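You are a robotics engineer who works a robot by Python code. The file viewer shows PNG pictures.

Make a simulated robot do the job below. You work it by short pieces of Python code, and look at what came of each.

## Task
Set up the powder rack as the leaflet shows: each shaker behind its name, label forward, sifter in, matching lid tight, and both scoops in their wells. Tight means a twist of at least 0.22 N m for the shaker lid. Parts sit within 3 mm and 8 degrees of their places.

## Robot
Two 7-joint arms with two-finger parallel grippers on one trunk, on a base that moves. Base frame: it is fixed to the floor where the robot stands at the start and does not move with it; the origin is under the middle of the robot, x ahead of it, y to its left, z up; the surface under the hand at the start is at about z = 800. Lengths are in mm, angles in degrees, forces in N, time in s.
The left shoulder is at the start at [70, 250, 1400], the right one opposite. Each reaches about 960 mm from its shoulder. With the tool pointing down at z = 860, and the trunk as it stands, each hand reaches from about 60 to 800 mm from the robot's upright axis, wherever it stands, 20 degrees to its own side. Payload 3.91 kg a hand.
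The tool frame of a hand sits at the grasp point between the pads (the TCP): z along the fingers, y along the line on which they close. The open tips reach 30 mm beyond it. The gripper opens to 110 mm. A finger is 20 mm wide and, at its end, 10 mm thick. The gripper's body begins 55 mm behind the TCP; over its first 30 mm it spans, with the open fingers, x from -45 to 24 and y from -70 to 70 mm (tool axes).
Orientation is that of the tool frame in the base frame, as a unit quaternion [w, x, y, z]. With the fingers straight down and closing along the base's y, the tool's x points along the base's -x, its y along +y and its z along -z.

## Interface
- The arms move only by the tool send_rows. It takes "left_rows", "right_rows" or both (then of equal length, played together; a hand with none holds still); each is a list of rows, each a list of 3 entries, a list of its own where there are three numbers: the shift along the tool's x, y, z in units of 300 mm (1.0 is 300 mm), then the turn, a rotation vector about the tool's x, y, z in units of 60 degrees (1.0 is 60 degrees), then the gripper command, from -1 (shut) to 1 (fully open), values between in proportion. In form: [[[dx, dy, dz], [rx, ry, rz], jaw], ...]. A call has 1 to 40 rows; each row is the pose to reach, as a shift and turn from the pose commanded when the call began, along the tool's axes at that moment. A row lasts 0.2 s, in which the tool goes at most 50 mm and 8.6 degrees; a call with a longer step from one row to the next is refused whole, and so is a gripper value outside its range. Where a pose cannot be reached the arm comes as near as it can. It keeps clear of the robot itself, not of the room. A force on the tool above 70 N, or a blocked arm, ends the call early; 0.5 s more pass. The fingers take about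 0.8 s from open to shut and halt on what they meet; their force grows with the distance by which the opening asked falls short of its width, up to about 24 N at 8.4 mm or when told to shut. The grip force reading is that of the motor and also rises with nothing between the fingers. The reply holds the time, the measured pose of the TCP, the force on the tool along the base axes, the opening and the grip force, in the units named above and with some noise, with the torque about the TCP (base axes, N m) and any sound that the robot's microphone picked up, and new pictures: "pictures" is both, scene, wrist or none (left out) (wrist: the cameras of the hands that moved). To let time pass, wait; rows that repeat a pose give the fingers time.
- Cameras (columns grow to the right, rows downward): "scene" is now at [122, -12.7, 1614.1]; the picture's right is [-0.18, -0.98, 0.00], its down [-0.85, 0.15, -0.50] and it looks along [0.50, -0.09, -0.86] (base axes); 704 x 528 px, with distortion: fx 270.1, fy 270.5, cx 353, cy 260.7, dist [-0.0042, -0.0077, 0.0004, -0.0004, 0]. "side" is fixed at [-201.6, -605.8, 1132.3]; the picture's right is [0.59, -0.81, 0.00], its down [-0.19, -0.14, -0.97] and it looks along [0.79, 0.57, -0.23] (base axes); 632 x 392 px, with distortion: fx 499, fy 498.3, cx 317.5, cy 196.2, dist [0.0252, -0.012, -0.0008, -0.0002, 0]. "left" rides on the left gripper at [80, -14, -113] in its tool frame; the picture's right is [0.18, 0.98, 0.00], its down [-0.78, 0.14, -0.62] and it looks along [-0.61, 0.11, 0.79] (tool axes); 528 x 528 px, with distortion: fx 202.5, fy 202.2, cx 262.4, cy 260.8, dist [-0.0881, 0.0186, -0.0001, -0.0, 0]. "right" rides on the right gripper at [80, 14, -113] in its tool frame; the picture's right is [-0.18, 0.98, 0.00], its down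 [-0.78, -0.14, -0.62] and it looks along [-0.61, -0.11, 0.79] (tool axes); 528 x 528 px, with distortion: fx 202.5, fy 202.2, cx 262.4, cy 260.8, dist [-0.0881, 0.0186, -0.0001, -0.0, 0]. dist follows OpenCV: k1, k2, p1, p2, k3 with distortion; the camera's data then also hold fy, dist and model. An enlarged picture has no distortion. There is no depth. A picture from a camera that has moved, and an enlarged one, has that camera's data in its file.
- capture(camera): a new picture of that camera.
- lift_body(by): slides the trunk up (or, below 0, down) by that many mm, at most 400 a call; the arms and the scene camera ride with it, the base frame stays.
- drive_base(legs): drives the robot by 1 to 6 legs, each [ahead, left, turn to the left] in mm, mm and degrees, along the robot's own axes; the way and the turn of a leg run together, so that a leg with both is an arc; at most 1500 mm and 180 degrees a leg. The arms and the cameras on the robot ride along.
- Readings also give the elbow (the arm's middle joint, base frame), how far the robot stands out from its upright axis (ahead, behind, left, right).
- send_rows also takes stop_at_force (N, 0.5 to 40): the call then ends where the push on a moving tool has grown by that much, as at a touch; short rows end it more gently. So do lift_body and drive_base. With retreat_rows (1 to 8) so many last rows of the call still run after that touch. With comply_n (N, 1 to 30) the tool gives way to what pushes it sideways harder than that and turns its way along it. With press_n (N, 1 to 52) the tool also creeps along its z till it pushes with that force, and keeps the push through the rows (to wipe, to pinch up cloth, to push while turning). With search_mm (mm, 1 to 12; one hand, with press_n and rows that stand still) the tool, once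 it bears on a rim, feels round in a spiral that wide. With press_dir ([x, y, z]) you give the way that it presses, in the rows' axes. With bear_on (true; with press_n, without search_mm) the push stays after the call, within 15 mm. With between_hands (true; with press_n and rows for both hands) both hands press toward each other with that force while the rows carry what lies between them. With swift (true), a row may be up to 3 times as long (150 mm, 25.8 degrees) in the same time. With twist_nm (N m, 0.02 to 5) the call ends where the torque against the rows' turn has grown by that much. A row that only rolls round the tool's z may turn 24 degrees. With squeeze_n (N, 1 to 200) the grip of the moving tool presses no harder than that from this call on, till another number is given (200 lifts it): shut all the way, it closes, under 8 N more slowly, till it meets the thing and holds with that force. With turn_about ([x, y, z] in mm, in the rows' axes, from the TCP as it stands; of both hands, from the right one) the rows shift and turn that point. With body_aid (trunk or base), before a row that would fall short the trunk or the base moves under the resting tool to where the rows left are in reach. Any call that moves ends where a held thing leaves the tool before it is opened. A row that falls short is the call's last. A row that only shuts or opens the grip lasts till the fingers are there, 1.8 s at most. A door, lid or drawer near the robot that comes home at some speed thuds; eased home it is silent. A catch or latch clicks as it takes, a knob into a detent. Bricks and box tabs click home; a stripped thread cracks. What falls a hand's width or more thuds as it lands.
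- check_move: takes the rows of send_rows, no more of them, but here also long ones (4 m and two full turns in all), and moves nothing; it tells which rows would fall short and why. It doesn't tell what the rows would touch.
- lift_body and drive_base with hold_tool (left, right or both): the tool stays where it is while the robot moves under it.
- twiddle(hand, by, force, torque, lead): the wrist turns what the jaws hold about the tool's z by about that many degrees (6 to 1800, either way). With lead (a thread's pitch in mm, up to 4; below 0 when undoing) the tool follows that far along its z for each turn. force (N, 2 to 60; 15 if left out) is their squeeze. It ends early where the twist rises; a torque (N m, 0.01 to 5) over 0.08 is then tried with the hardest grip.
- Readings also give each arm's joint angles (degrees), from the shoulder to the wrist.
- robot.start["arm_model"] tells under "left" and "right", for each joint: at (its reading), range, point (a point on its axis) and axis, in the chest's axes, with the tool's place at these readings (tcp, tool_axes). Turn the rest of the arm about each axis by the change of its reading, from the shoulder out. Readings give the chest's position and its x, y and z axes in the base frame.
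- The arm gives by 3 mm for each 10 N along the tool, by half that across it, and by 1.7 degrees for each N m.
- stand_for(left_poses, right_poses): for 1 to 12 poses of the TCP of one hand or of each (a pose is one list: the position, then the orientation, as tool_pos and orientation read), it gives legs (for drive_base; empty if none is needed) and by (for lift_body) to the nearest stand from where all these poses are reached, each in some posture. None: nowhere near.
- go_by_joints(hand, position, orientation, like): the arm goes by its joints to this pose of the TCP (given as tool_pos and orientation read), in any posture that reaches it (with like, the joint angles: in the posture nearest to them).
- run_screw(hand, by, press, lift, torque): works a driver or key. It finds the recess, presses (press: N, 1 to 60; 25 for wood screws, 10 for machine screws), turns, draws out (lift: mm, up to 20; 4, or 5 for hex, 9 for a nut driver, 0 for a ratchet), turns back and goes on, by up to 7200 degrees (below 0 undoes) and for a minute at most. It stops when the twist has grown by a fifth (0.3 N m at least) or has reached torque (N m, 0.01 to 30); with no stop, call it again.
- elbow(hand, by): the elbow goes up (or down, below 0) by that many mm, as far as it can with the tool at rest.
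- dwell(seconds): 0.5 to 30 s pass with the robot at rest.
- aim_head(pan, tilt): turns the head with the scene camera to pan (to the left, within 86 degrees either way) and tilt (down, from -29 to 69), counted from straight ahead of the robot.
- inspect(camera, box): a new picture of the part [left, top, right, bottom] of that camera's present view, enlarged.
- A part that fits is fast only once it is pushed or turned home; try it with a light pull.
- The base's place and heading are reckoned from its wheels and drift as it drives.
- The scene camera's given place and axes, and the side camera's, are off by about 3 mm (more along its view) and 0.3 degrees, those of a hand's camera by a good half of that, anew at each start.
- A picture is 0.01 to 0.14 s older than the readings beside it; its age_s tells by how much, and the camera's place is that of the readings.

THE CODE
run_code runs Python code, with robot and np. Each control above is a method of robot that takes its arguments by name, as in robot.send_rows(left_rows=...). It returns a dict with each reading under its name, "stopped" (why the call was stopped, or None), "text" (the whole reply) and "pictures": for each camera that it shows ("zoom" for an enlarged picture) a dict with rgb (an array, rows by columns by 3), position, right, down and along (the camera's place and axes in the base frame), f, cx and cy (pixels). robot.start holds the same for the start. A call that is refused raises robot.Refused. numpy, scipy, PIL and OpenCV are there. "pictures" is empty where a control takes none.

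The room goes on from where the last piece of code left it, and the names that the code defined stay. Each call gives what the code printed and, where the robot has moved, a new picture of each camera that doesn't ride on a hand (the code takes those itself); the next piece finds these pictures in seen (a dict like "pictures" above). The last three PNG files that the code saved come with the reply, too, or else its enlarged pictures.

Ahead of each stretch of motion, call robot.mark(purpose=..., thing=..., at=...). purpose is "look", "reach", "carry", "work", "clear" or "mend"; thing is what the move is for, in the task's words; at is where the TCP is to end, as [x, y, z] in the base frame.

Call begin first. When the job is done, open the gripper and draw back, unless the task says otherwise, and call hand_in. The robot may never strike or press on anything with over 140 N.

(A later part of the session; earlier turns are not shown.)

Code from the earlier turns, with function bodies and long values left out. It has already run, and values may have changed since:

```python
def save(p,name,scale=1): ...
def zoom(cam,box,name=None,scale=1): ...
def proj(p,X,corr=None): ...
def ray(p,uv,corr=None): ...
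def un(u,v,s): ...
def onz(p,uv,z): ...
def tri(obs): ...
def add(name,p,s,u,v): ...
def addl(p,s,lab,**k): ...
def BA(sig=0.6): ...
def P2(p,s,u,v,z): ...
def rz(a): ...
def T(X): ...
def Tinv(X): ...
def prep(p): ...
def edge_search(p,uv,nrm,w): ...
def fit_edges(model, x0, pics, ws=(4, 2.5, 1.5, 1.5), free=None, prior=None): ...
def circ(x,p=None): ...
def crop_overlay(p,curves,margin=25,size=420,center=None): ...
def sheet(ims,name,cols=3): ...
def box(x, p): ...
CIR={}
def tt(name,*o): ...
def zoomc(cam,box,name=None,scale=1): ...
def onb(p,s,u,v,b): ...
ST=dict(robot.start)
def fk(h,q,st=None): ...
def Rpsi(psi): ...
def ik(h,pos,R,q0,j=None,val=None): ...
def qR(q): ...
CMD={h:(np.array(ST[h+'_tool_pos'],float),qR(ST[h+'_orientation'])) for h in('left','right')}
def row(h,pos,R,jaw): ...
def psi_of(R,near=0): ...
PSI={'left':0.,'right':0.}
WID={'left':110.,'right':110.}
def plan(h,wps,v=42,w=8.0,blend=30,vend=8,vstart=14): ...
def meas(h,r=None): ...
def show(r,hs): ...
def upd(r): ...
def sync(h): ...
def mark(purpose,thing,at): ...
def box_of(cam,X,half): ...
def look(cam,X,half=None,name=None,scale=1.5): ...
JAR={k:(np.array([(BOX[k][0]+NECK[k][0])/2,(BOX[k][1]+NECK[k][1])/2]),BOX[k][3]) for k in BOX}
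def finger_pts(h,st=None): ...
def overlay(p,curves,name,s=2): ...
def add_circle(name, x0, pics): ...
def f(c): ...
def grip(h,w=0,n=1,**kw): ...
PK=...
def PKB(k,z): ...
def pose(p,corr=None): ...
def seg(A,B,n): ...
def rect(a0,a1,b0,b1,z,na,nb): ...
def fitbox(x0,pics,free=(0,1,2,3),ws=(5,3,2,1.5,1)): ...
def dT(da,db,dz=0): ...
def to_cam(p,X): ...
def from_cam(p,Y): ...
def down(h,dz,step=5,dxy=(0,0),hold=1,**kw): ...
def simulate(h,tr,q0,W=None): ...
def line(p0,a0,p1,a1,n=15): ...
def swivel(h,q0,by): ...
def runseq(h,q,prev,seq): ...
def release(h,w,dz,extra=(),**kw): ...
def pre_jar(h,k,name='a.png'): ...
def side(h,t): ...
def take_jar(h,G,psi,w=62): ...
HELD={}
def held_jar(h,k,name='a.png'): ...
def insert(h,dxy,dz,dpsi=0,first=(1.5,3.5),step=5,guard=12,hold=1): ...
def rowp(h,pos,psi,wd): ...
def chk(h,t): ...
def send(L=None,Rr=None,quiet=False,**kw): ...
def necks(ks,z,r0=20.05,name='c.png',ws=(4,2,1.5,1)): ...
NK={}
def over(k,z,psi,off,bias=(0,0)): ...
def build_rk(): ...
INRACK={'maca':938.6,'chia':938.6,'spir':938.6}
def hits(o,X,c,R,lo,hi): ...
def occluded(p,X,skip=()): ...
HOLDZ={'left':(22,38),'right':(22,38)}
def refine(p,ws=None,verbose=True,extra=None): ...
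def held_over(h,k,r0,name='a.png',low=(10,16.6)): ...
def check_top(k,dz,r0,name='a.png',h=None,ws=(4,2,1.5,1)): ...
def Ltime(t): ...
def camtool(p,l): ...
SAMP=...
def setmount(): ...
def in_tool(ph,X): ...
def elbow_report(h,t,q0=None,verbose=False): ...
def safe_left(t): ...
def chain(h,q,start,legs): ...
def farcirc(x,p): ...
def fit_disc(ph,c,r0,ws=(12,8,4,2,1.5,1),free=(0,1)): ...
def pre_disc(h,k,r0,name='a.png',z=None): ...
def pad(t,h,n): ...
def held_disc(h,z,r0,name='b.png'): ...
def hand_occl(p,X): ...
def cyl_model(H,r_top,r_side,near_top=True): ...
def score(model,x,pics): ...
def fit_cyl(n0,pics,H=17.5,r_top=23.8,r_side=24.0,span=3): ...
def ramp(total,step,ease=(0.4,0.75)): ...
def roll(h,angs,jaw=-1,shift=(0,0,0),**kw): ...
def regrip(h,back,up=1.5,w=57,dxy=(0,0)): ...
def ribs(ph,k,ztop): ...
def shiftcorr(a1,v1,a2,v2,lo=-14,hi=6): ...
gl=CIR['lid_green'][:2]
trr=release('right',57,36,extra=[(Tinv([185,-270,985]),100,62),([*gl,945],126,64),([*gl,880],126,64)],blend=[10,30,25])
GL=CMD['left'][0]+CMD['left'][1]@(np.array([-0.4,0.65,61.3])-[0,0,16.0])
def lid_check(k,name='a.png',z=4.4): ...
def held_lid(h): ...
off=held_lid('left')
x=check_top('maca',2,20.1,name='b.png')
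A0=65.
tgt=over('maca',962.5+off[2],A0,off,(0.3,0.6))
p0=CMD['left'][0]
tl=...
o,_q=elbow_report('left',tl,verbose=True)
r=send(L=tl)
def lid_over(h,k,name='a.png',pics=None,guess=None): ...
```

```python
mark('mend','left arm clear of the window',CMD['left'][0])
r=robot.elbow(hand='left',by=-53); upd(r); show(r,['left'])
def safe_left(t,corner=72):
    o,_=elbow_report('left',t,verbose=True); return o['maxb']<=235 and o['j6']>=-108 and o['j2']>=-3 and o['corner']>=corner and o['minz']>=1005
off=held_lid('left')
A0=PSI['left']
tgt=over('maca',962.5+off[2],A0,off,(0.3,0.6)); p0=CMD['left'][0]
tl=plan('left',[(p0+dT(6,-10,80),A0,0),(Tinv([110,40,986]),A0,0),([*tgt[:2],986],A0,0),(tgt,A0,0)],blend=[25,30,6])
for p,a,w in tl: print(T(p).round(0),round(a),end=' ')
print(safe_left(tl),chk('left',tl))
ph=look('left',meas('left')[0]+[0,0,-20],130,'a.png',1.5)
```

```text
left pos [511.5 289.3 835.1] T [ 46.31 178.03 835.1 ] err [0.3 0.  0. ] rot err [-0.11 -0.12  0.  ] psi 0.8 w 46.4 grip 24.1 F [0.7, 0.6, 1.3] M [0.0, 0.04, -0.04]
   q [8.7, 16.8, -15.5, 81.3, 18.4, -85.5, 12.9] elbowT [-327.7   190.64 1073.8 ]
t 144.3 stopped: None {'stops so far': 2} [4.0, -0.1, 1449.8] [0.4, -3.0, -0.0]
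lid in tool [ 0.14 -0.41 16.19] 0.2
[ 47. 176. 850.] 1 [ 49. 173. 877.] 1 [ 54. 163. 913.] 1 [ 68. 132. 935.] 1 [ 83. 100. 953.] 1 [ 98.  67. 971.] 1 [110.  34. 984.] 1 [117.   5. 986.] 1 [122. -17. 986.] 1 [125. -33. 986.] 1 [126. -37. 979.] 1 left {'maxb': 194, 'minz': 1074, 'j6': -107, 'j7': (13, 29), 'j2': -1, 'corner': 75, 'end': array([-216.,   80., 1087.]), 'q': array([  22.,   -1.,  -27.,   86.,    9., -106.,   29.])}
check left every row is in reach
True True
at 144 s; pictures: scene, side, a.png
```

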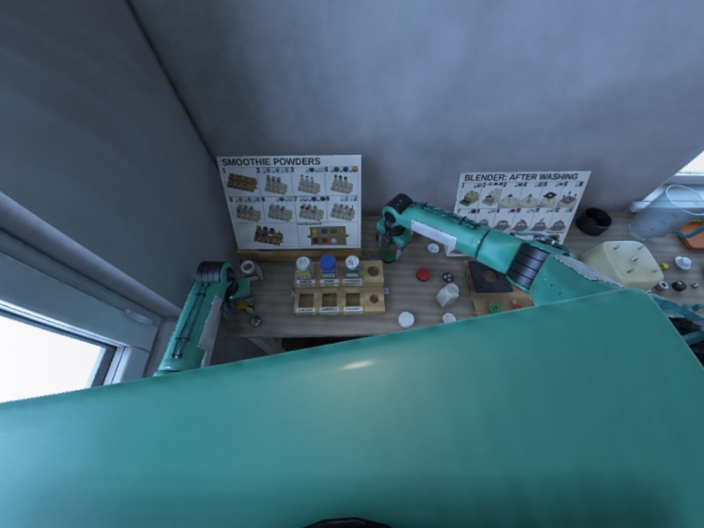

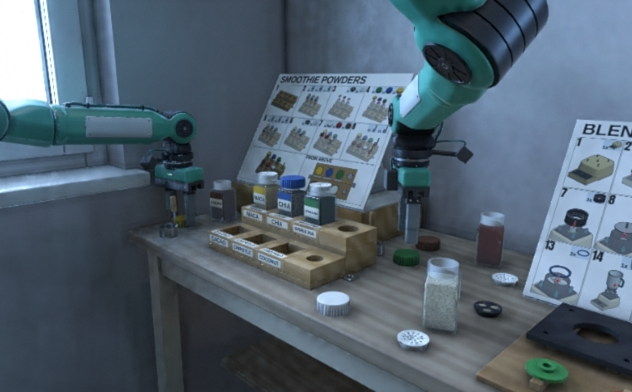

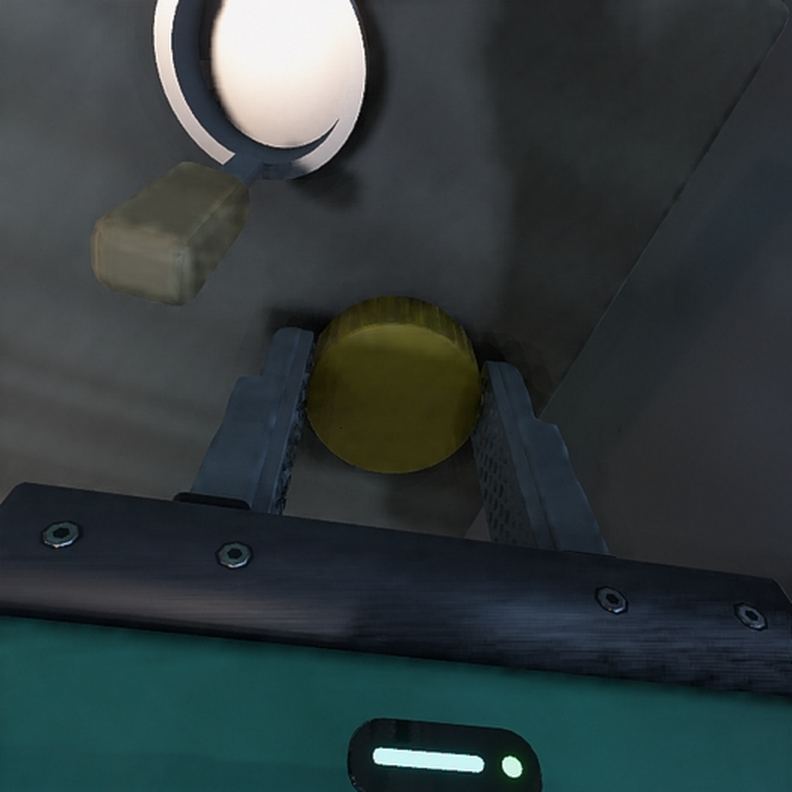

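```python
mark('carry','yellow lid',tgt-[0,0,14])
r=send(L=tl)
if not r['stopped']: res=lid_over('left','maca')
```

```text
left pos [556.4  62.9 978.8] T [126.45 -38.41 978.8 ] err [ 0.32 -1.42  0.11] rot err [ 0.   -0.11  0.  ] psi 0.8 w 46.4 grip 24.1 F [0.4, 0.1, -0.3] M [0.0, -0.01, -0.01]
   q [21.7, -1.1, -27.4, 86.5, 9.2, -106.0, 29.4] elbowT [-216.56   76.58 1085.7 ]
t 146.9 stopped: None {"left joints allow a turn about the tool's z of": [240.0, -40.0], 'stops so far': 2} [5.8, -1.1, 1450.4] [0.4, -3.0, -0.0]
refine left [ 0.59  0.06  0.81  0.13  0.23 -0.07] n 165 inl 165 med 0.26
refine scene [ 0.23 -0.09  0.06 -0.01 -0.01  0.01] n 236 inl 225 med 0.26
refine side [ 0.11  0.11  0.08  0.    0.01 -0.  ] n 106 inl 101 med 0.3
by hand cam alone [ 2.09 -1.75 24.1 ]
fixed cams masked [0, 80]
all cams [ 2.85 -1.18 23.23] 0.41 in tool [-0.7   0.02 17.05]
at 147 s; pictures: scene, side, a.png
```

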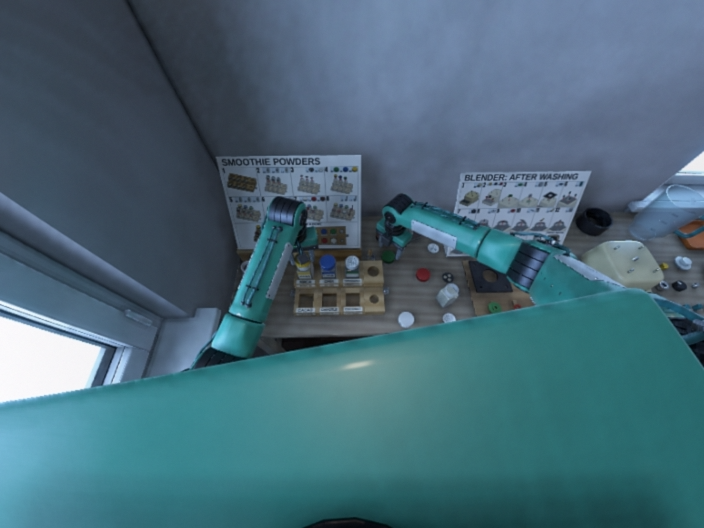

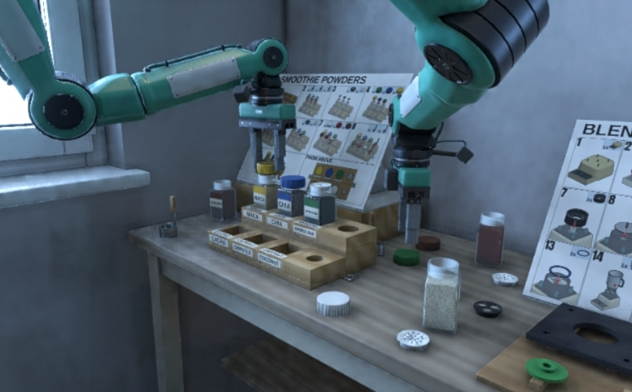

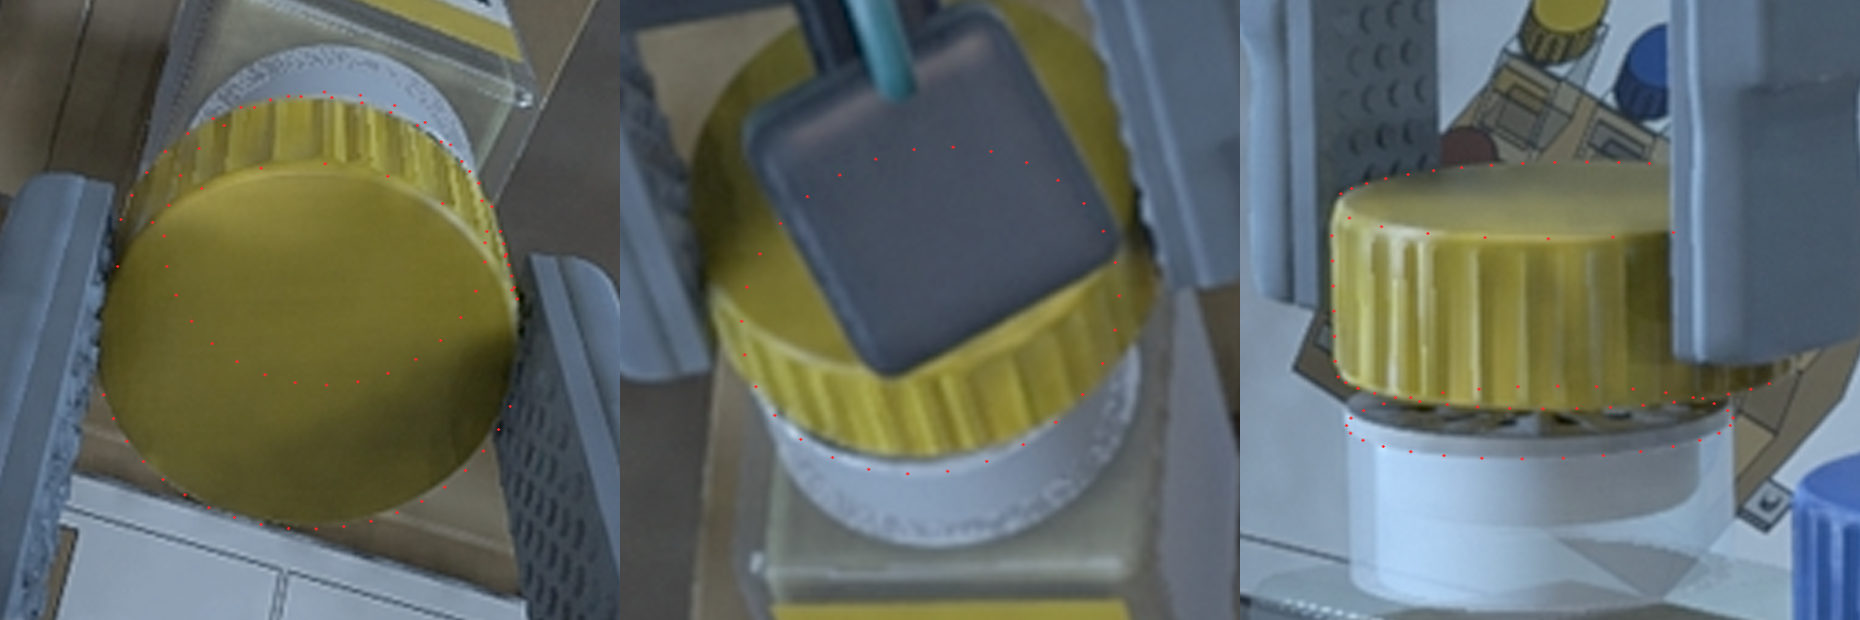

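```python
def hand_occl(p,X):
    o,_=pose(p); m=np.zeros(len(X),bool)
    for h in ('left','right'):
        c,R=meas(h); w=ST[h+'_width']/2; yc=-16 if h=='left' else 16
        for lo,hi in (([-11,w+1.2,-55],[11,w+16,31]),([-11,-w-16,-55],[11,-w-1.2,31]),([-25,-59,-135],[25,59,-54]),([-47,-20,-110],[-20,20,-55])): m|=hits(o,X,c,R,lo,hi)
        if p['cam']!=h: m|=hits(o,X,c,R,[70,yc-16,-140],[103,yc+16,-105])
    return m
res=lid_over('left','maca',pics=res[:3]); e=T(res[3])-T(NK['maca'])
d=np.array([0.05,0.25])-e[:2]; print(d)
HELD['left']=(to_cam(res[0],res[3]),)+HELD['left'][1:]
def nudge(h,d,dz):
    p0=CMD[h][0]; t=[(p0+dT(*d,-dz*0.5),PSI[h],WID[h]),(p0+dT(*d,-dz),PSI[h],WID[h]),(p0+dT(*d,-dz),PSI[h],WID[h])]
    return send(**side(h,t))
assert np.abs(d).max()<4
r=nudge('left',d,2.0)
res=lid_over('left','maca',name='b.png')
```

```text
by hand cam alone [ 2.09 -1.75 24.1 ]
fixed cams masked [24, 83]
all cams [ 2.8  -1.2  23.25] 0.43 in tool [-0.65  0.   17.03]
[-2.75  1.45]
left pos [553.7  64.3 975.3] T [123.56 -37.46 975.3 ] err [ 0.11 -1.89 -1.39] rot err [-0.11 -0.12  0.  ] psi 0.8 w 46.4 grip 24.0 F [1.4, 0.1, -0.1] M [0.04, -0.01, -0.01]
   q [21.2, -0.8, -27.3, 87.1, 9.3, -105.9, 29.4] elbowT [-222.02   77.83 1083.1 ]
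t 147.6 stopped: None {"left joints allow a turn about the tool's z of": [240.0, -40.0], 'stops so far': 2} [5.7, -1.2, 1450.4] [0.4, -3.0, -0.0]
refine left [ 0.53  0.71  0.53  0.07  0.14 -0.08] n 164 inl 164 med 0.25
refine scene [ 0.14 -0.03  0.11 -0.01 -0.    0.02] n 239 inl 222 med 0.26
refine side [ 0.09  0.11  0.06  0.01  0.01 -0.  ] n 106 inl 101 med 0.32
by hand cam alone [-0.56  0.24 21.37]
fixed cams [-1.14 -0.14 21.6 ] 0.48 [26, 82]
all cams [-0.68  0.1  21.48] 0.55 in tool [-0.52 -0.12 16.92]
at 148 s; pictures: scene, side, a.png, b.png
```

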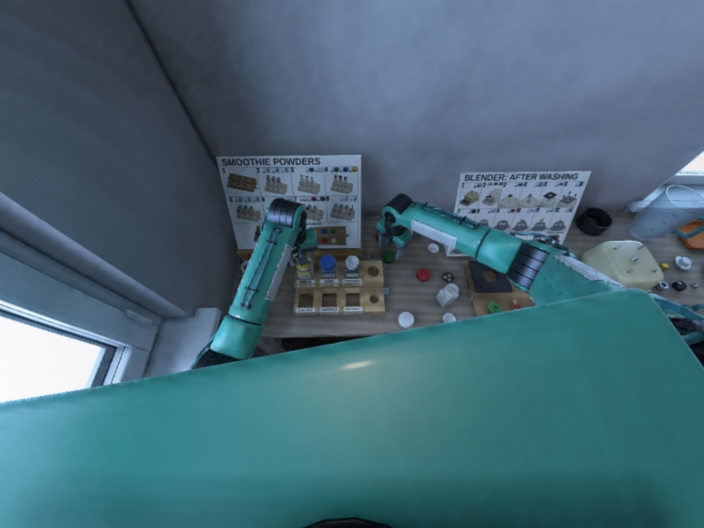

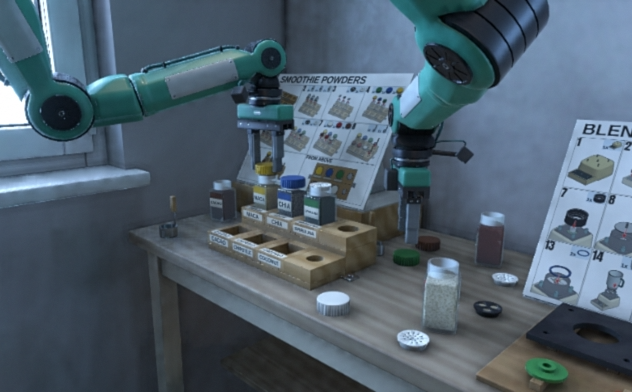

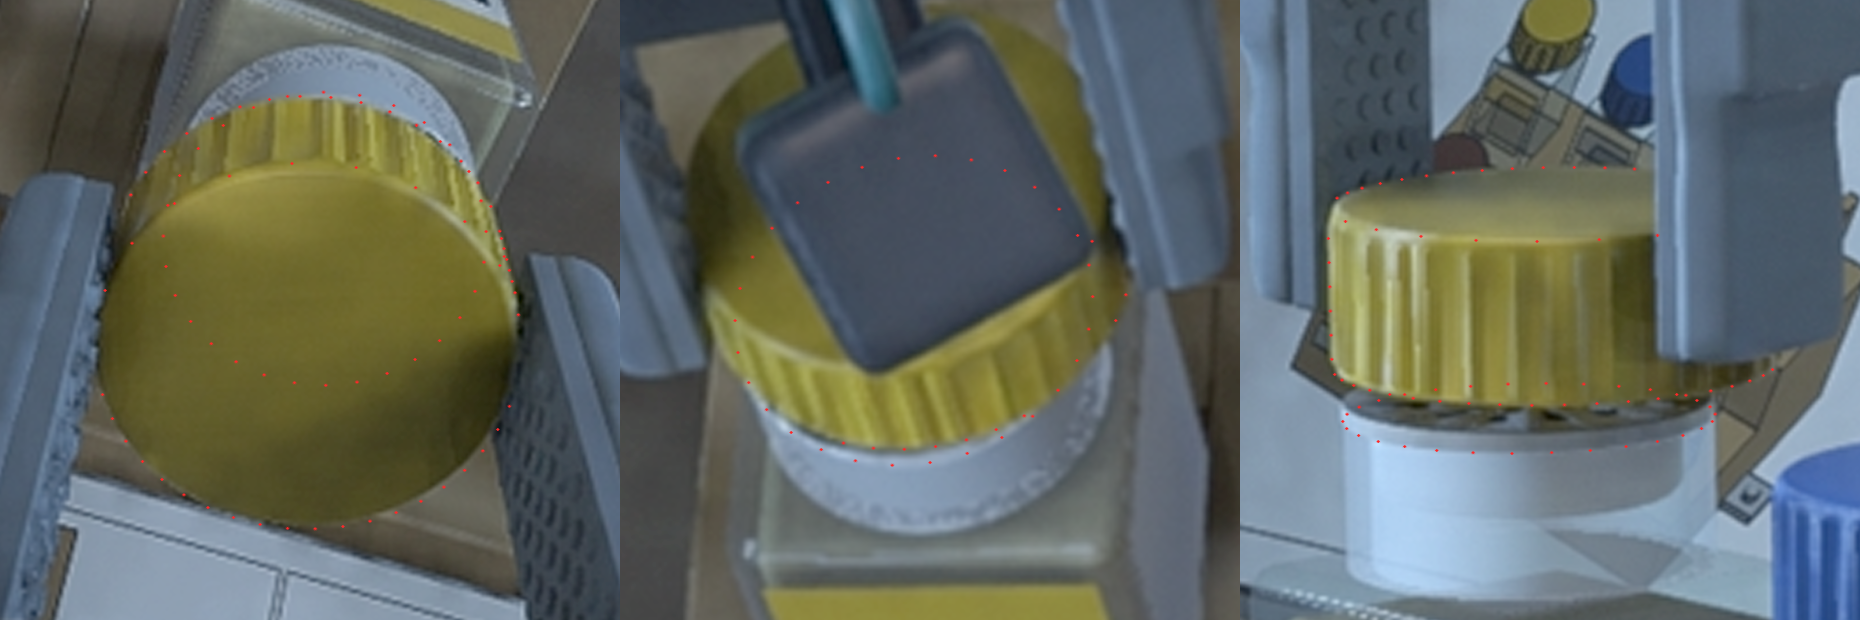

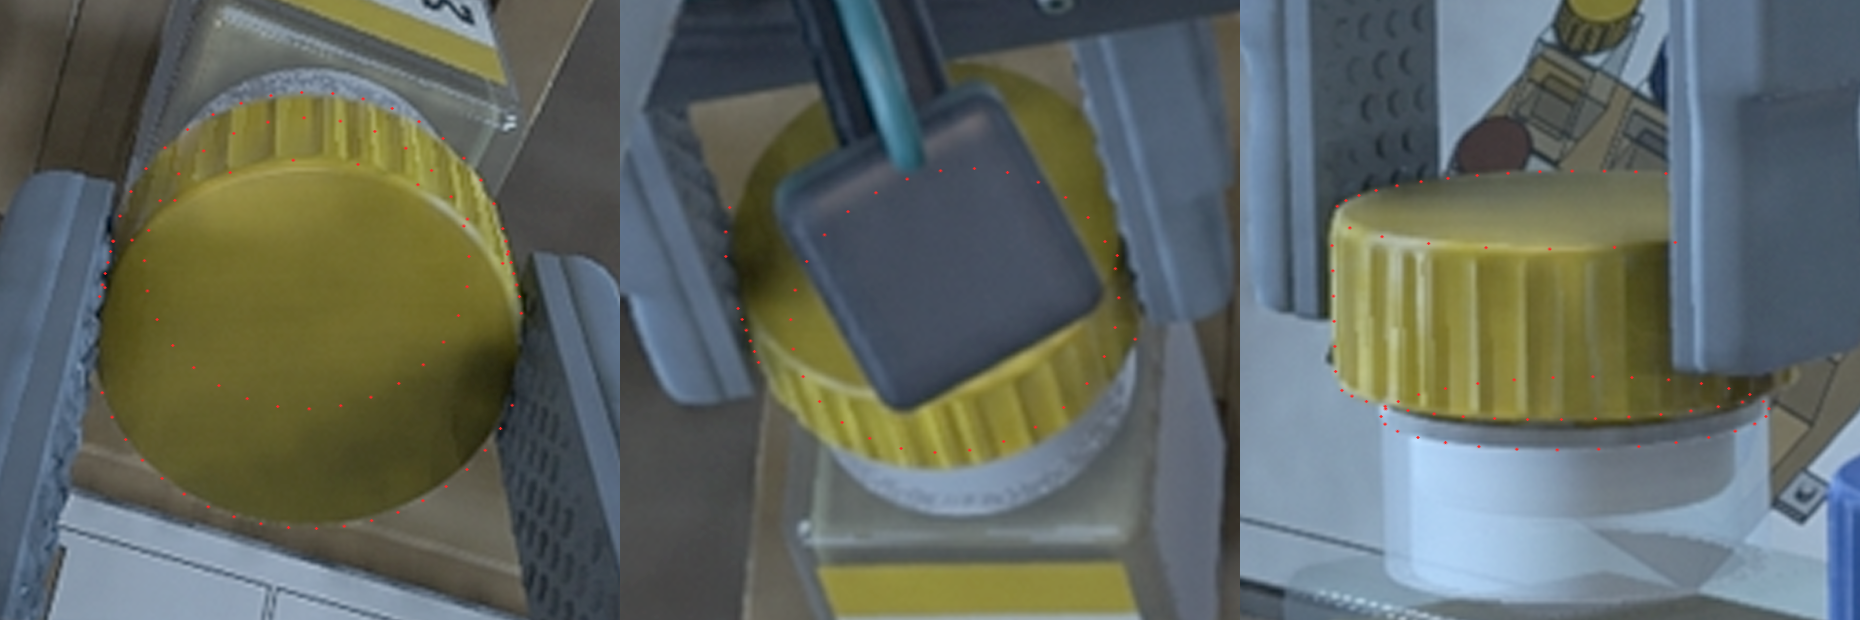

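```python
r=insert('left',(0.7,0.2),11.8,first=(0.8,2.2),step=2.5,guard=7,hold=1)
res=lid_over('left','maca')
```

```text
left pos [553.8  65.4 965.4] T [123.48 -36.36 965.4 ] err [-0.52 -0.88  0.51] rot err [-0.11 -0.12  0.  ] psi 0.8 w 46.4 grip 24.9 F [-0.2, -0.8, 1.8] M [-0.01, 0.0, -0.02]
   q [20.9, -0.7, -27.3, 85.7, 9.2, -104.3, 29.1] elbowT [-224.06   78.52 1084.  ]
t 149.2 stopped: None {"left joints allow a turn about the tool's z of": [240.0, -40.0], 'stops so far': 2} [5.5, -1.2, 1450.5] [0.4, -3.0, -0.0]
refine left [ 0.85  0.52  0.37  0.06  0.15 -0.14] n 148 inl 147 med 0.24
refine scene [ 0.23 -0.08  0.02 -0.01 -0.    0.01] n 239 inl 229 med 0.25
refine side [ 0.1   0.11  0.06  0.01  0.01 -0.  ] n 106 inl 98 med 0.31
by hand cam alone [0.15 1.6  9.93]
fixed cams [-0.17  1.25 10.34] 0.32 [26, 83]
all cams [-0.02  1.43 10.26] 0.49 in tool [-0.46 -0.13 16.7 ]
at 149 s; pictures: scene, side, a.png
```

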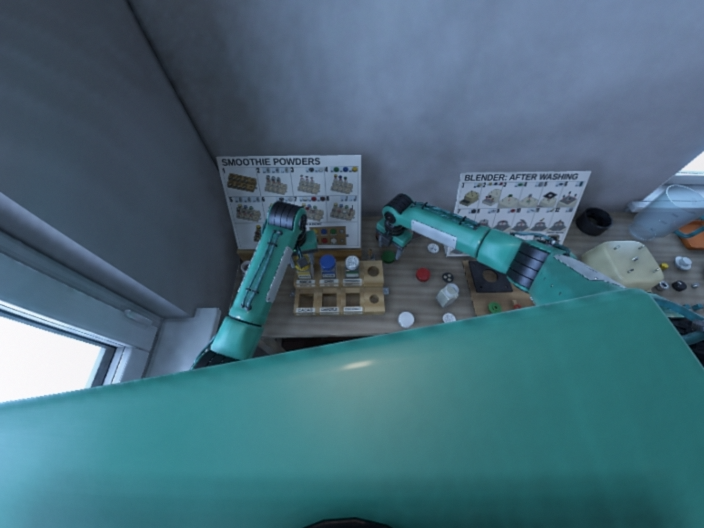

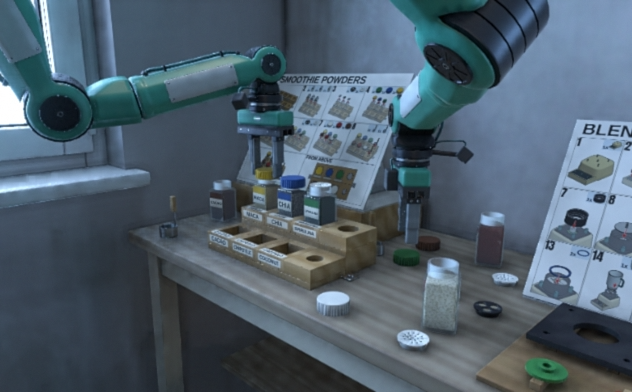

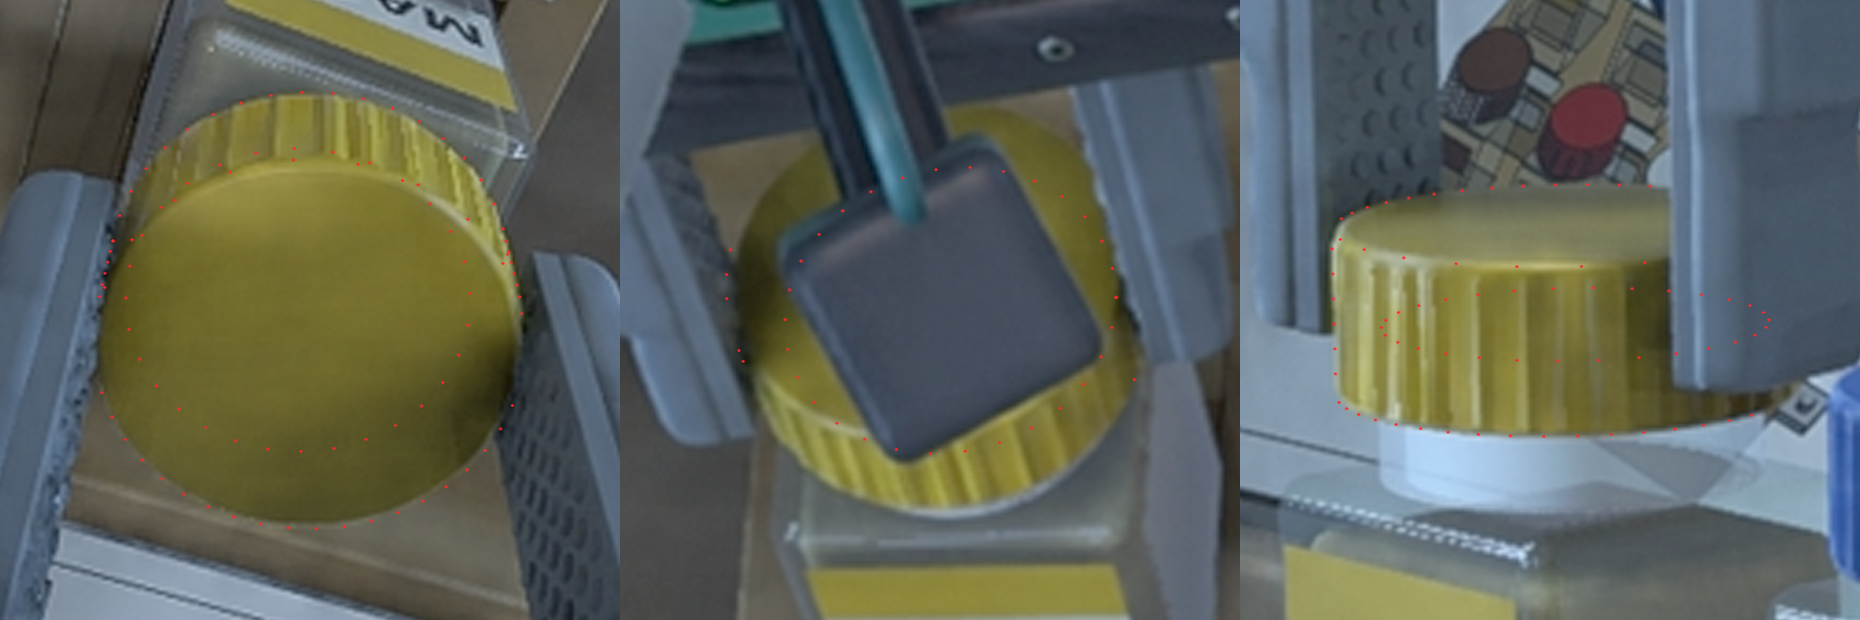

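```python
import inspect as _ins
ps=look('scene',Tinv([120,-170,830]),150,'a.png',1.8)
pd=look('side',Tinv([120,-170,860]),170,'b.png',1.8)
```

```text
at 149 s; pictures: a.png, b.png
```

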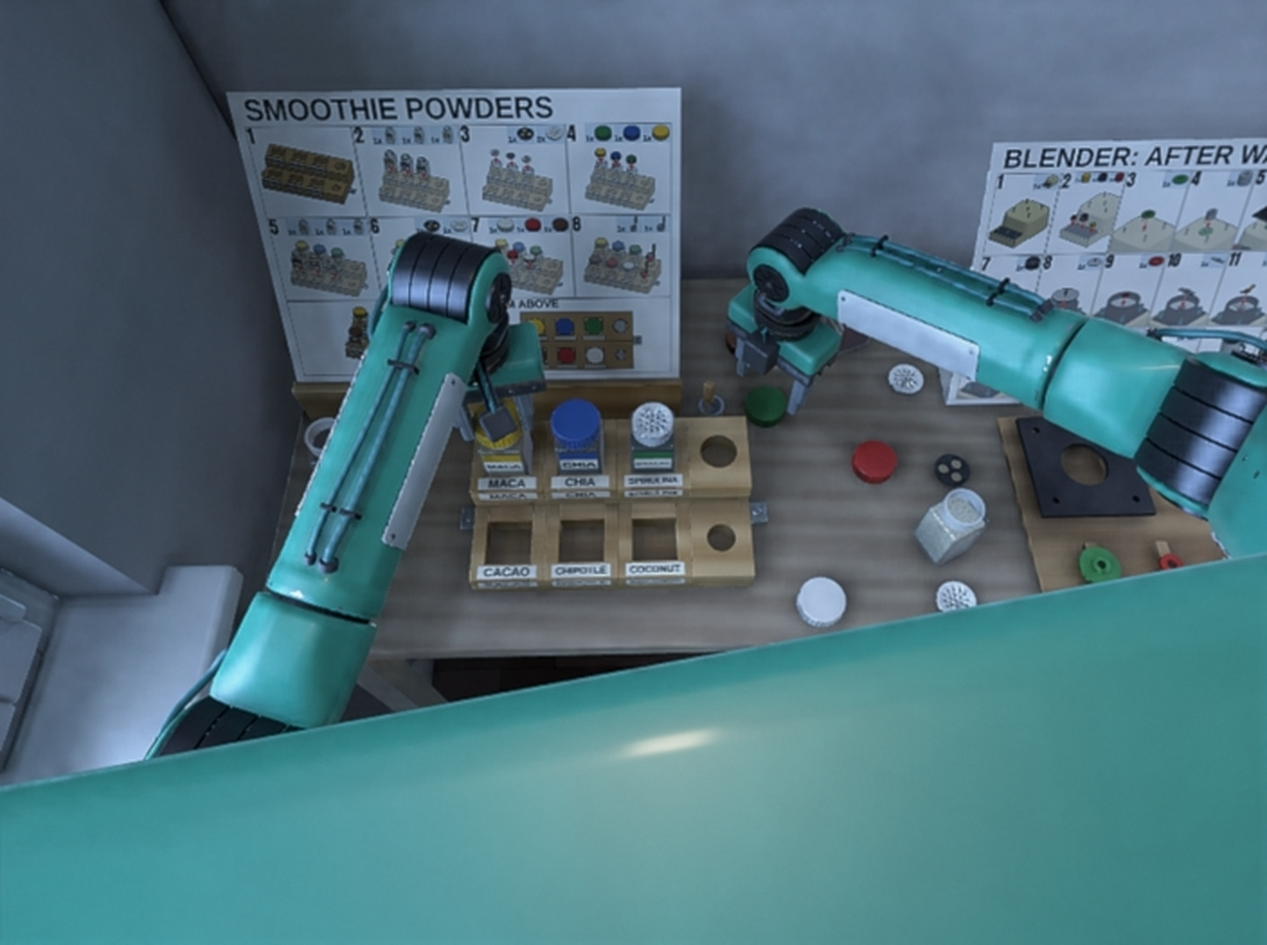

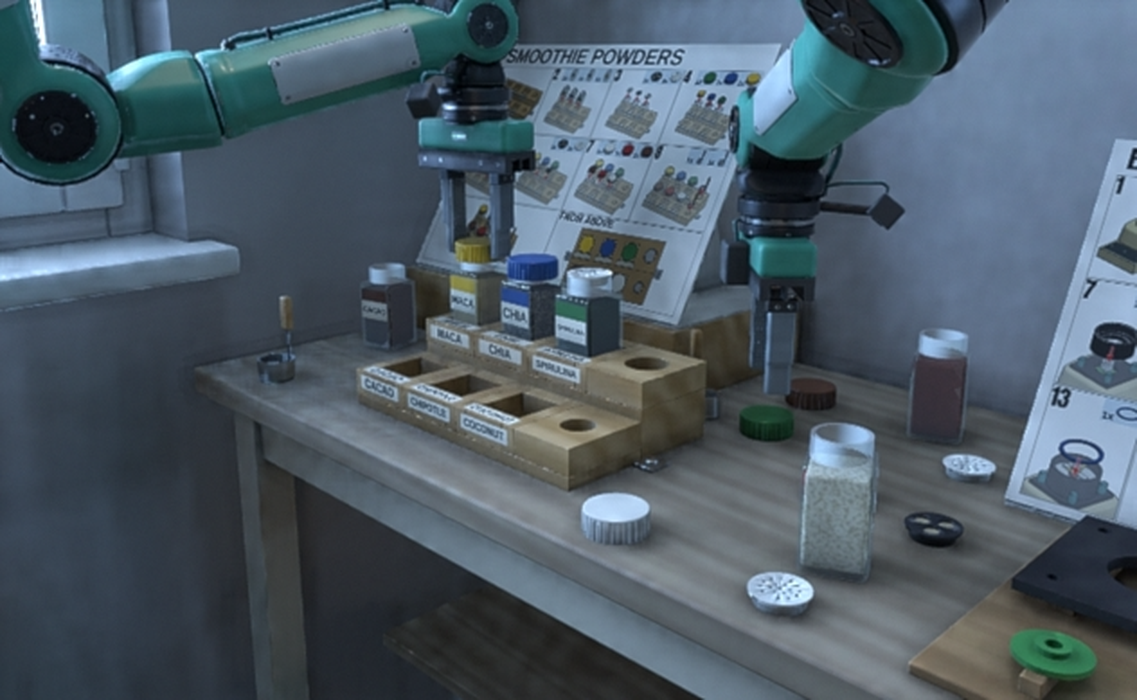

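```python
c,yaw=JAR['cacao']
tL=release('left',57,24,extra=[(np.r_[c,985],yaw,64),(np.r_[c,940],yaw,64)],blend=[10,30])
print(len(tL), safe_left(tL)); 
print([ (T(p).round(0).tolist(),round(a,1),round(w)) for p,a,w in tL])
chk('left',tL)
o=pre_disc('right','lid_green',23.7,'a.png',z=818.2)
print(ST['left_joint angles'],ST['right_joint angles'],ST['chest position'])
```

```text
left {'maxb': 177, 'minz': 1085, 'j6': -107, 'j7': (16, 29), 'j2': -1, 'corner': 90, 'end': array([-225.,  174., 1098.]), 'q': array([ 23.,  12., -16.,  78.,  18., -98.,  16.])}
11 True
[([124.0, -35.0, 965.0], np.float64(0.8), 57), ([124.0, -35.0, 965.0], np.float64(0.8), 57), ([124.0, -35.0, 981.0], np.float64(0.8), 57), ([126.0, -12.0, 988.0], np.float64(1.0), 58), ([130.0, 27.0, 988.0], np.float64(1.4), 59), ([134.0, 68.0, 987.0], np.float64(1.8), 61), ([138.0, 106.0, 986.0], np.float64(2.2), 62), ([142.0, 137.0, 983.0], np.float64(2.5), 63), ([143.0, 152.0, 966.0], np.float64(2.7), 64), ([143.0, 153.0, 949.0], np.float64(2.7), 64), ([143.0, 153.0, 940.0], np.float64(2.7), 64)]
check left every row is in reach
lid_green [ 600.8  -232.54  818.2    23.7 ] 0.26 in tool [ 0.28 -0.71 60.76] free z [ 0.08 -0.74 61.07] 0.26
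[20.9, -0.7, -27.3, 85.7, 9.2, -104.3, 29.1] [40.2, 29.6, -64.1, 71.0, 51.1, -74.3, -89.2] [5.5, -1.2, 1450.5]
at 149 s; pictures: scene, side, a.png
```

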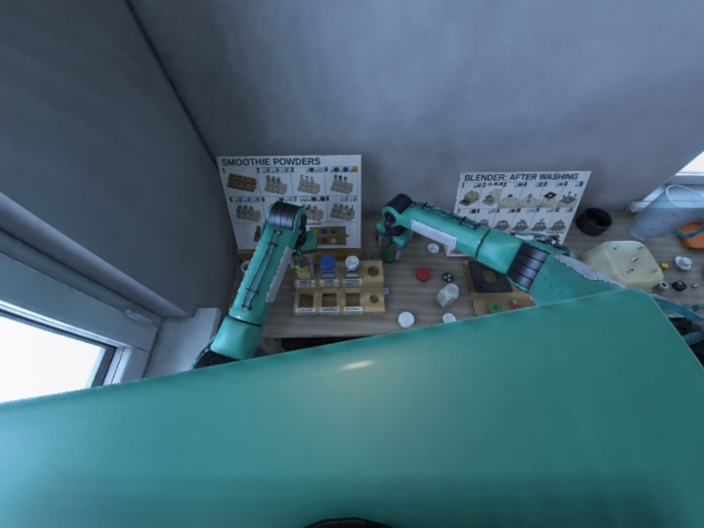

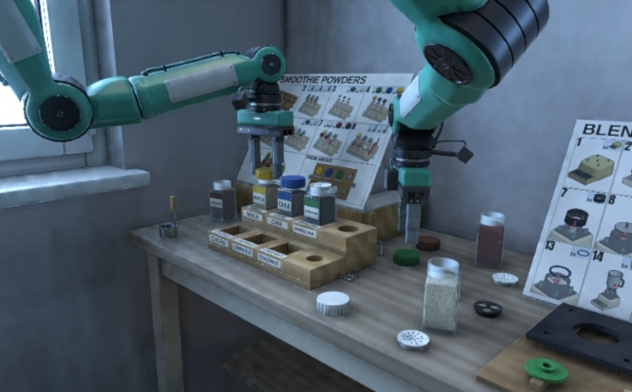

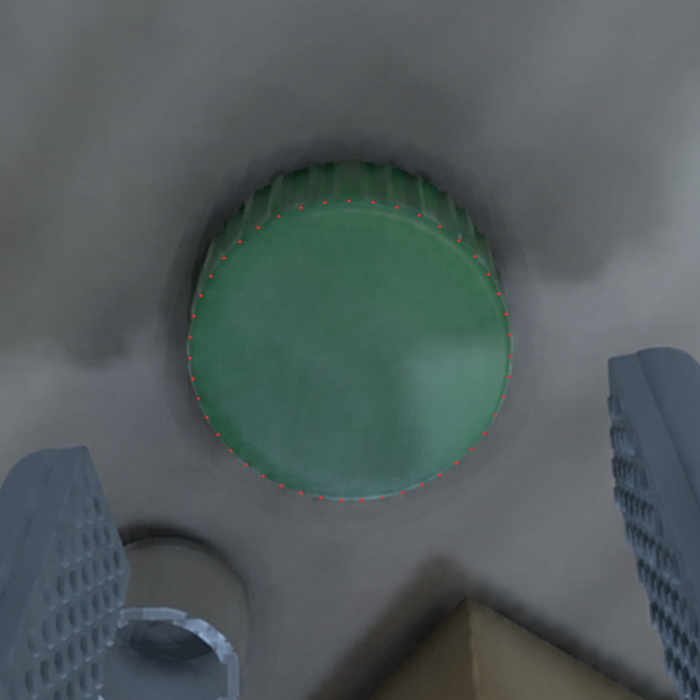

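```python
c,yaw=JAR['cacao']; p0=CMD['left'][0]; a0=PSI['left']
tL=[(p0,a0,57)]*2+[(p0+[0,0,11],a0,57),(p0+[0,0,22],a0,57),(p0+dT(0.5,5,25),a0,57)]
keep=(CMD['left'],WID['left']); CMD['left']=(tL[-1][0],CMD['left'][1]); WID['left']=57
tL+=plan('left',[(np.r_[c,990],yaw,64),(np.r_[c,940],yaw,64)],blend=30,vstart=20)
CMD['left'],WID['left']=keep
assert safe_left(tL) and chk('left',tL)
R=CMD['right'][1]; G=CMD['right'][0]+R@np.array([o[0],o[1],o[2]-16])
tR=plan('right',[(G,PSI['right'],60)],v=22)
tR=pad(tR,'right',len(tL)-2)
print(len(tL),len(tR),G)
mark('reach','green lid',G)
r=send(L=tL,Rr=tR)
assert not r['stopped']
r=grip('right'); HOLDZ['right']=(14,36); off=held_lid('right')
INRACK['maca']=949
lid_check('maca','b.png',z=10.3)
```

```text
left {'maxb': 177, 'minz': 1085, 'j6': -108, 'j7': (16, 29), 'j2': -1, 'corner': 90, 'end': array([-225.,  174., 1098.]), 'q': array([ 23.,  12., -16.,  78.,  17., -98.,  16.])}
check left every row is in reach
14 12 [ 600.3  -232.54  835.24]
left pos [603.6 249.8 939.4] T [143.49 153.6  939.4 ] err [ 0.41  0.67 -0.6 ] rot err [-0.    0.11 -0.14] psi 2.7 w 63.4 grip 0.1 F [-0.5, -1.0, -0.2] M [-0.01, -0.04, 0.01]
   q [22.7, 12.2, -16.1, 79.5, 17.3, -98.3, 15.9] elbowT [-230.07  172.96 1093.8 ]
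right pos [ 601.9 -232.3  835.2] T [ 218.06 -322.7   835.2 ] err [ 1.6   0.24 -0.04] rot err [ 0.46  0.41 -0.  ] psi 126.0 w 59.9 grip 0.0 F [0.4, 0.1, -0.1] M [-0.02, -0.01, -0.02]
   q [38.9, 26.2, -64.7, 63.1, 50.2, -69.3, -92.1] elbowT [ -42.65 -546.35 1170.1 ]
t 152.9 stopped: None {"left joints allow a turn about the tool's z of": [210.0, -120.0], "right joints allow a turn about the tool's z of": [300.0, -80.0], 'stops so far': 2} [6.0, 0.0, 1450.1] [0.4, -3.0, -0.0]
right pos [ 601.3 -232.   835.7] T [ 217.42 -322.5   835.7 ] err [1.   0.54 0.46] rot err [ 0.16  0.56 -0.  ] psi 126.0 w 46.3 grip 24.4 F [-0.2, 0.1, -0.1] M [0.01, 0.02, -0.02]
   q [39.0, 26.2, -64.6, 63.1, 50.4, -69.5, -92.3] elbowT [ -42.42 -544.59 1173.4 ]
t 153.9 stopped: None {"right joints allow a turn about the tool's z of": [300.0, -80.0], 'stops so far': 2} [6.0, 0.0, 1450.1] [0.4, -3.0, -0.0]
lid in tool [-0.86  0.08 17.84] 0.61
maca lid top - pocket centre [-0.29  0.77 10.42] 0.41
at 154 s; pictures: scene, side, b.png
```

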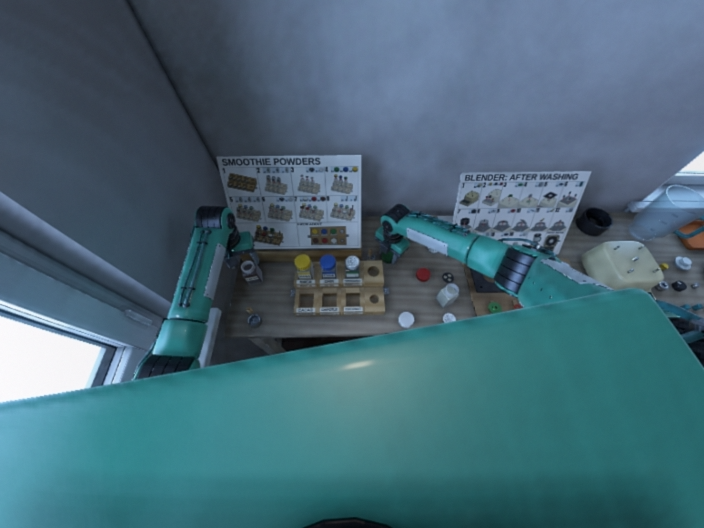

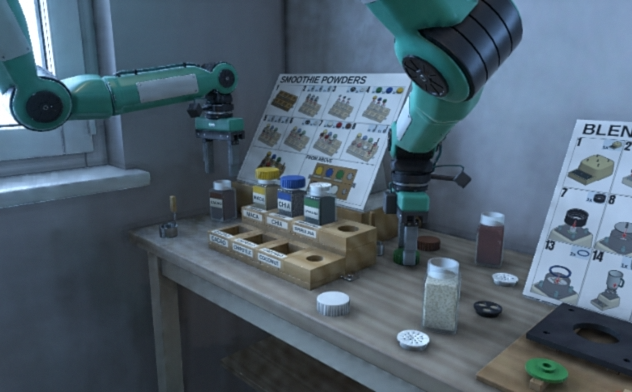

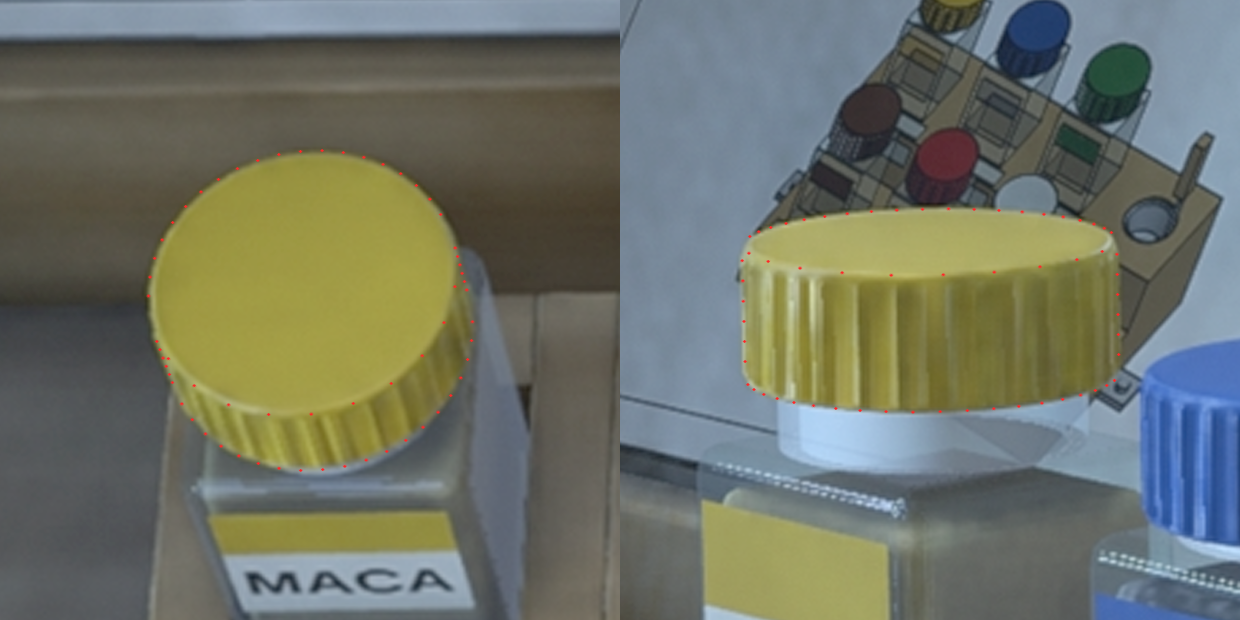

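```python
ph=HELD['right'][2]; x=HELD['right'][3]
p,R=meas('right')
ph2=look('right',[p[0],p[1],818.2],70)
x2,m2=fit_disc(ph2,[p[0],p[1],818.2],23.65); print(in_tool(ph2,x2[:3]),m2)
x3,m3=fit_disc(ph2,x2[:3],23.65,ws=(2,2,2),free=(0,1,2)); print(in_tool(ph2,x3[:3]),m3)
sheet([crop_overlay(ph,[circ(x)[0][::2]],70,700),crop_overlay(ph2,[circ(x3)[0][::2]],70,700)],'a.png',2)
q=np.array(ST['right_joint angles'])
legs=[('to spir',[(T(CMD['right'][0])+[0,0,150],150),([125.6,-189.2,1000],205),([125.6,-189.2,965],205)]),
('stroke',[([125.6,-189.2,965],-95)]),('back',[([125.6,-189.2,965],205)]),('stroke',[([125.6,-189.2,965],-95)]),('back',[([125.6,-189.2,965],60)]),('stroke',[([125.6,-189.2,965],-80)]),
('to maca',[([125.6,-189.2,1005],-40),([125.6,-37.4,1005],180),([125.6,-37.4,965],205)]),('stroke',[([125.6,-37.4,965],-95)])]
chain('right',q,(CMD['right'][0],PSI['right']),legs)
```

```text
[-0.95  0.08 17.84] 0.6333221667140987
[ 0.6   0.23 16.13] 0.3323449888815052
   to spir {'maxb': -533, 'minz': 1176, 'j6': -86, 'j7': (-142, -94), 'j2': 26, 'corner': 305, 'end': array([   1., -533., 1214.]), 'q': array([  50.,   26.,  -79.,   90.,   54.,  -83., -142.])}
   stroke {'maxb': -334, 'minz': 1071, 'j6': -106, 'j7': (-138, 109), 'j2': -10, 'corner': 309, 'end': array([-205., -334., 1073.]), 'q': array([  14.,  -10.,  -14.,   90.,   -6., -106.,  109.])}
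   back {'maxb': -339, 'minz': 1071, 'j6': -106, 'j7': (-141, 106), 'j2': -9, 'corner': 305, 'end': array([   3., -533., 1217.]), 'q': array([  50.,   26.,  -80.,   90.,   54.,  -82., -141.])}
   stroke {'maxb': -340, 'minz': 1071, 'j6': -106, 'j7': (-138, 110), 'j2': -9, 'corner': 307, 'end': array([-202., -340., 1072.]), 'q': array([  14.,   -9.,  -15.,   90.,   -5., -106.,  110.])}
   back {'maxb': -344, 'minz': 1071, 'j6': -106, 'j7': (-11, 108), 'j2': -8, 'corner': 385, 'end': array([ -80., -496., 1126.]), 'q': array([ 31.,  18., -51.,  90.,  35., -97., -11.])}
   stroke {'maxb': -362, 'minz': 1071, 'j6': -106, 'j7': (-8, 99), 'j2': -5, 'corner': 387, 'end': array([-191., -362., 1071.]), 'q': array([  15.,   -5.,  -19.,   90.,   -0., -106.,   99.])}
   to maca {'maxb': -366, 'minz': 1071, 'j6': -110, 'j7': (-138, 97), 'j2': -5, 'corner': 241, 'end': array([  22., -387., 1220.]), 'q': array([  54.,    5.,  -83.,   72.,   55.,  -82., -138.])}
   stroke {'maxb': -262, 'minz': 1109, 'j6': -100, 'j7': (-134, 123), 'j2': -19, 'corner': 243, 'end': array([-166., -262., 1111.]), 'q': array([  23.,  -19.,  -24.,   71.,   -7., -100.,  123.])}
at 154 s; pictures: a.png
```

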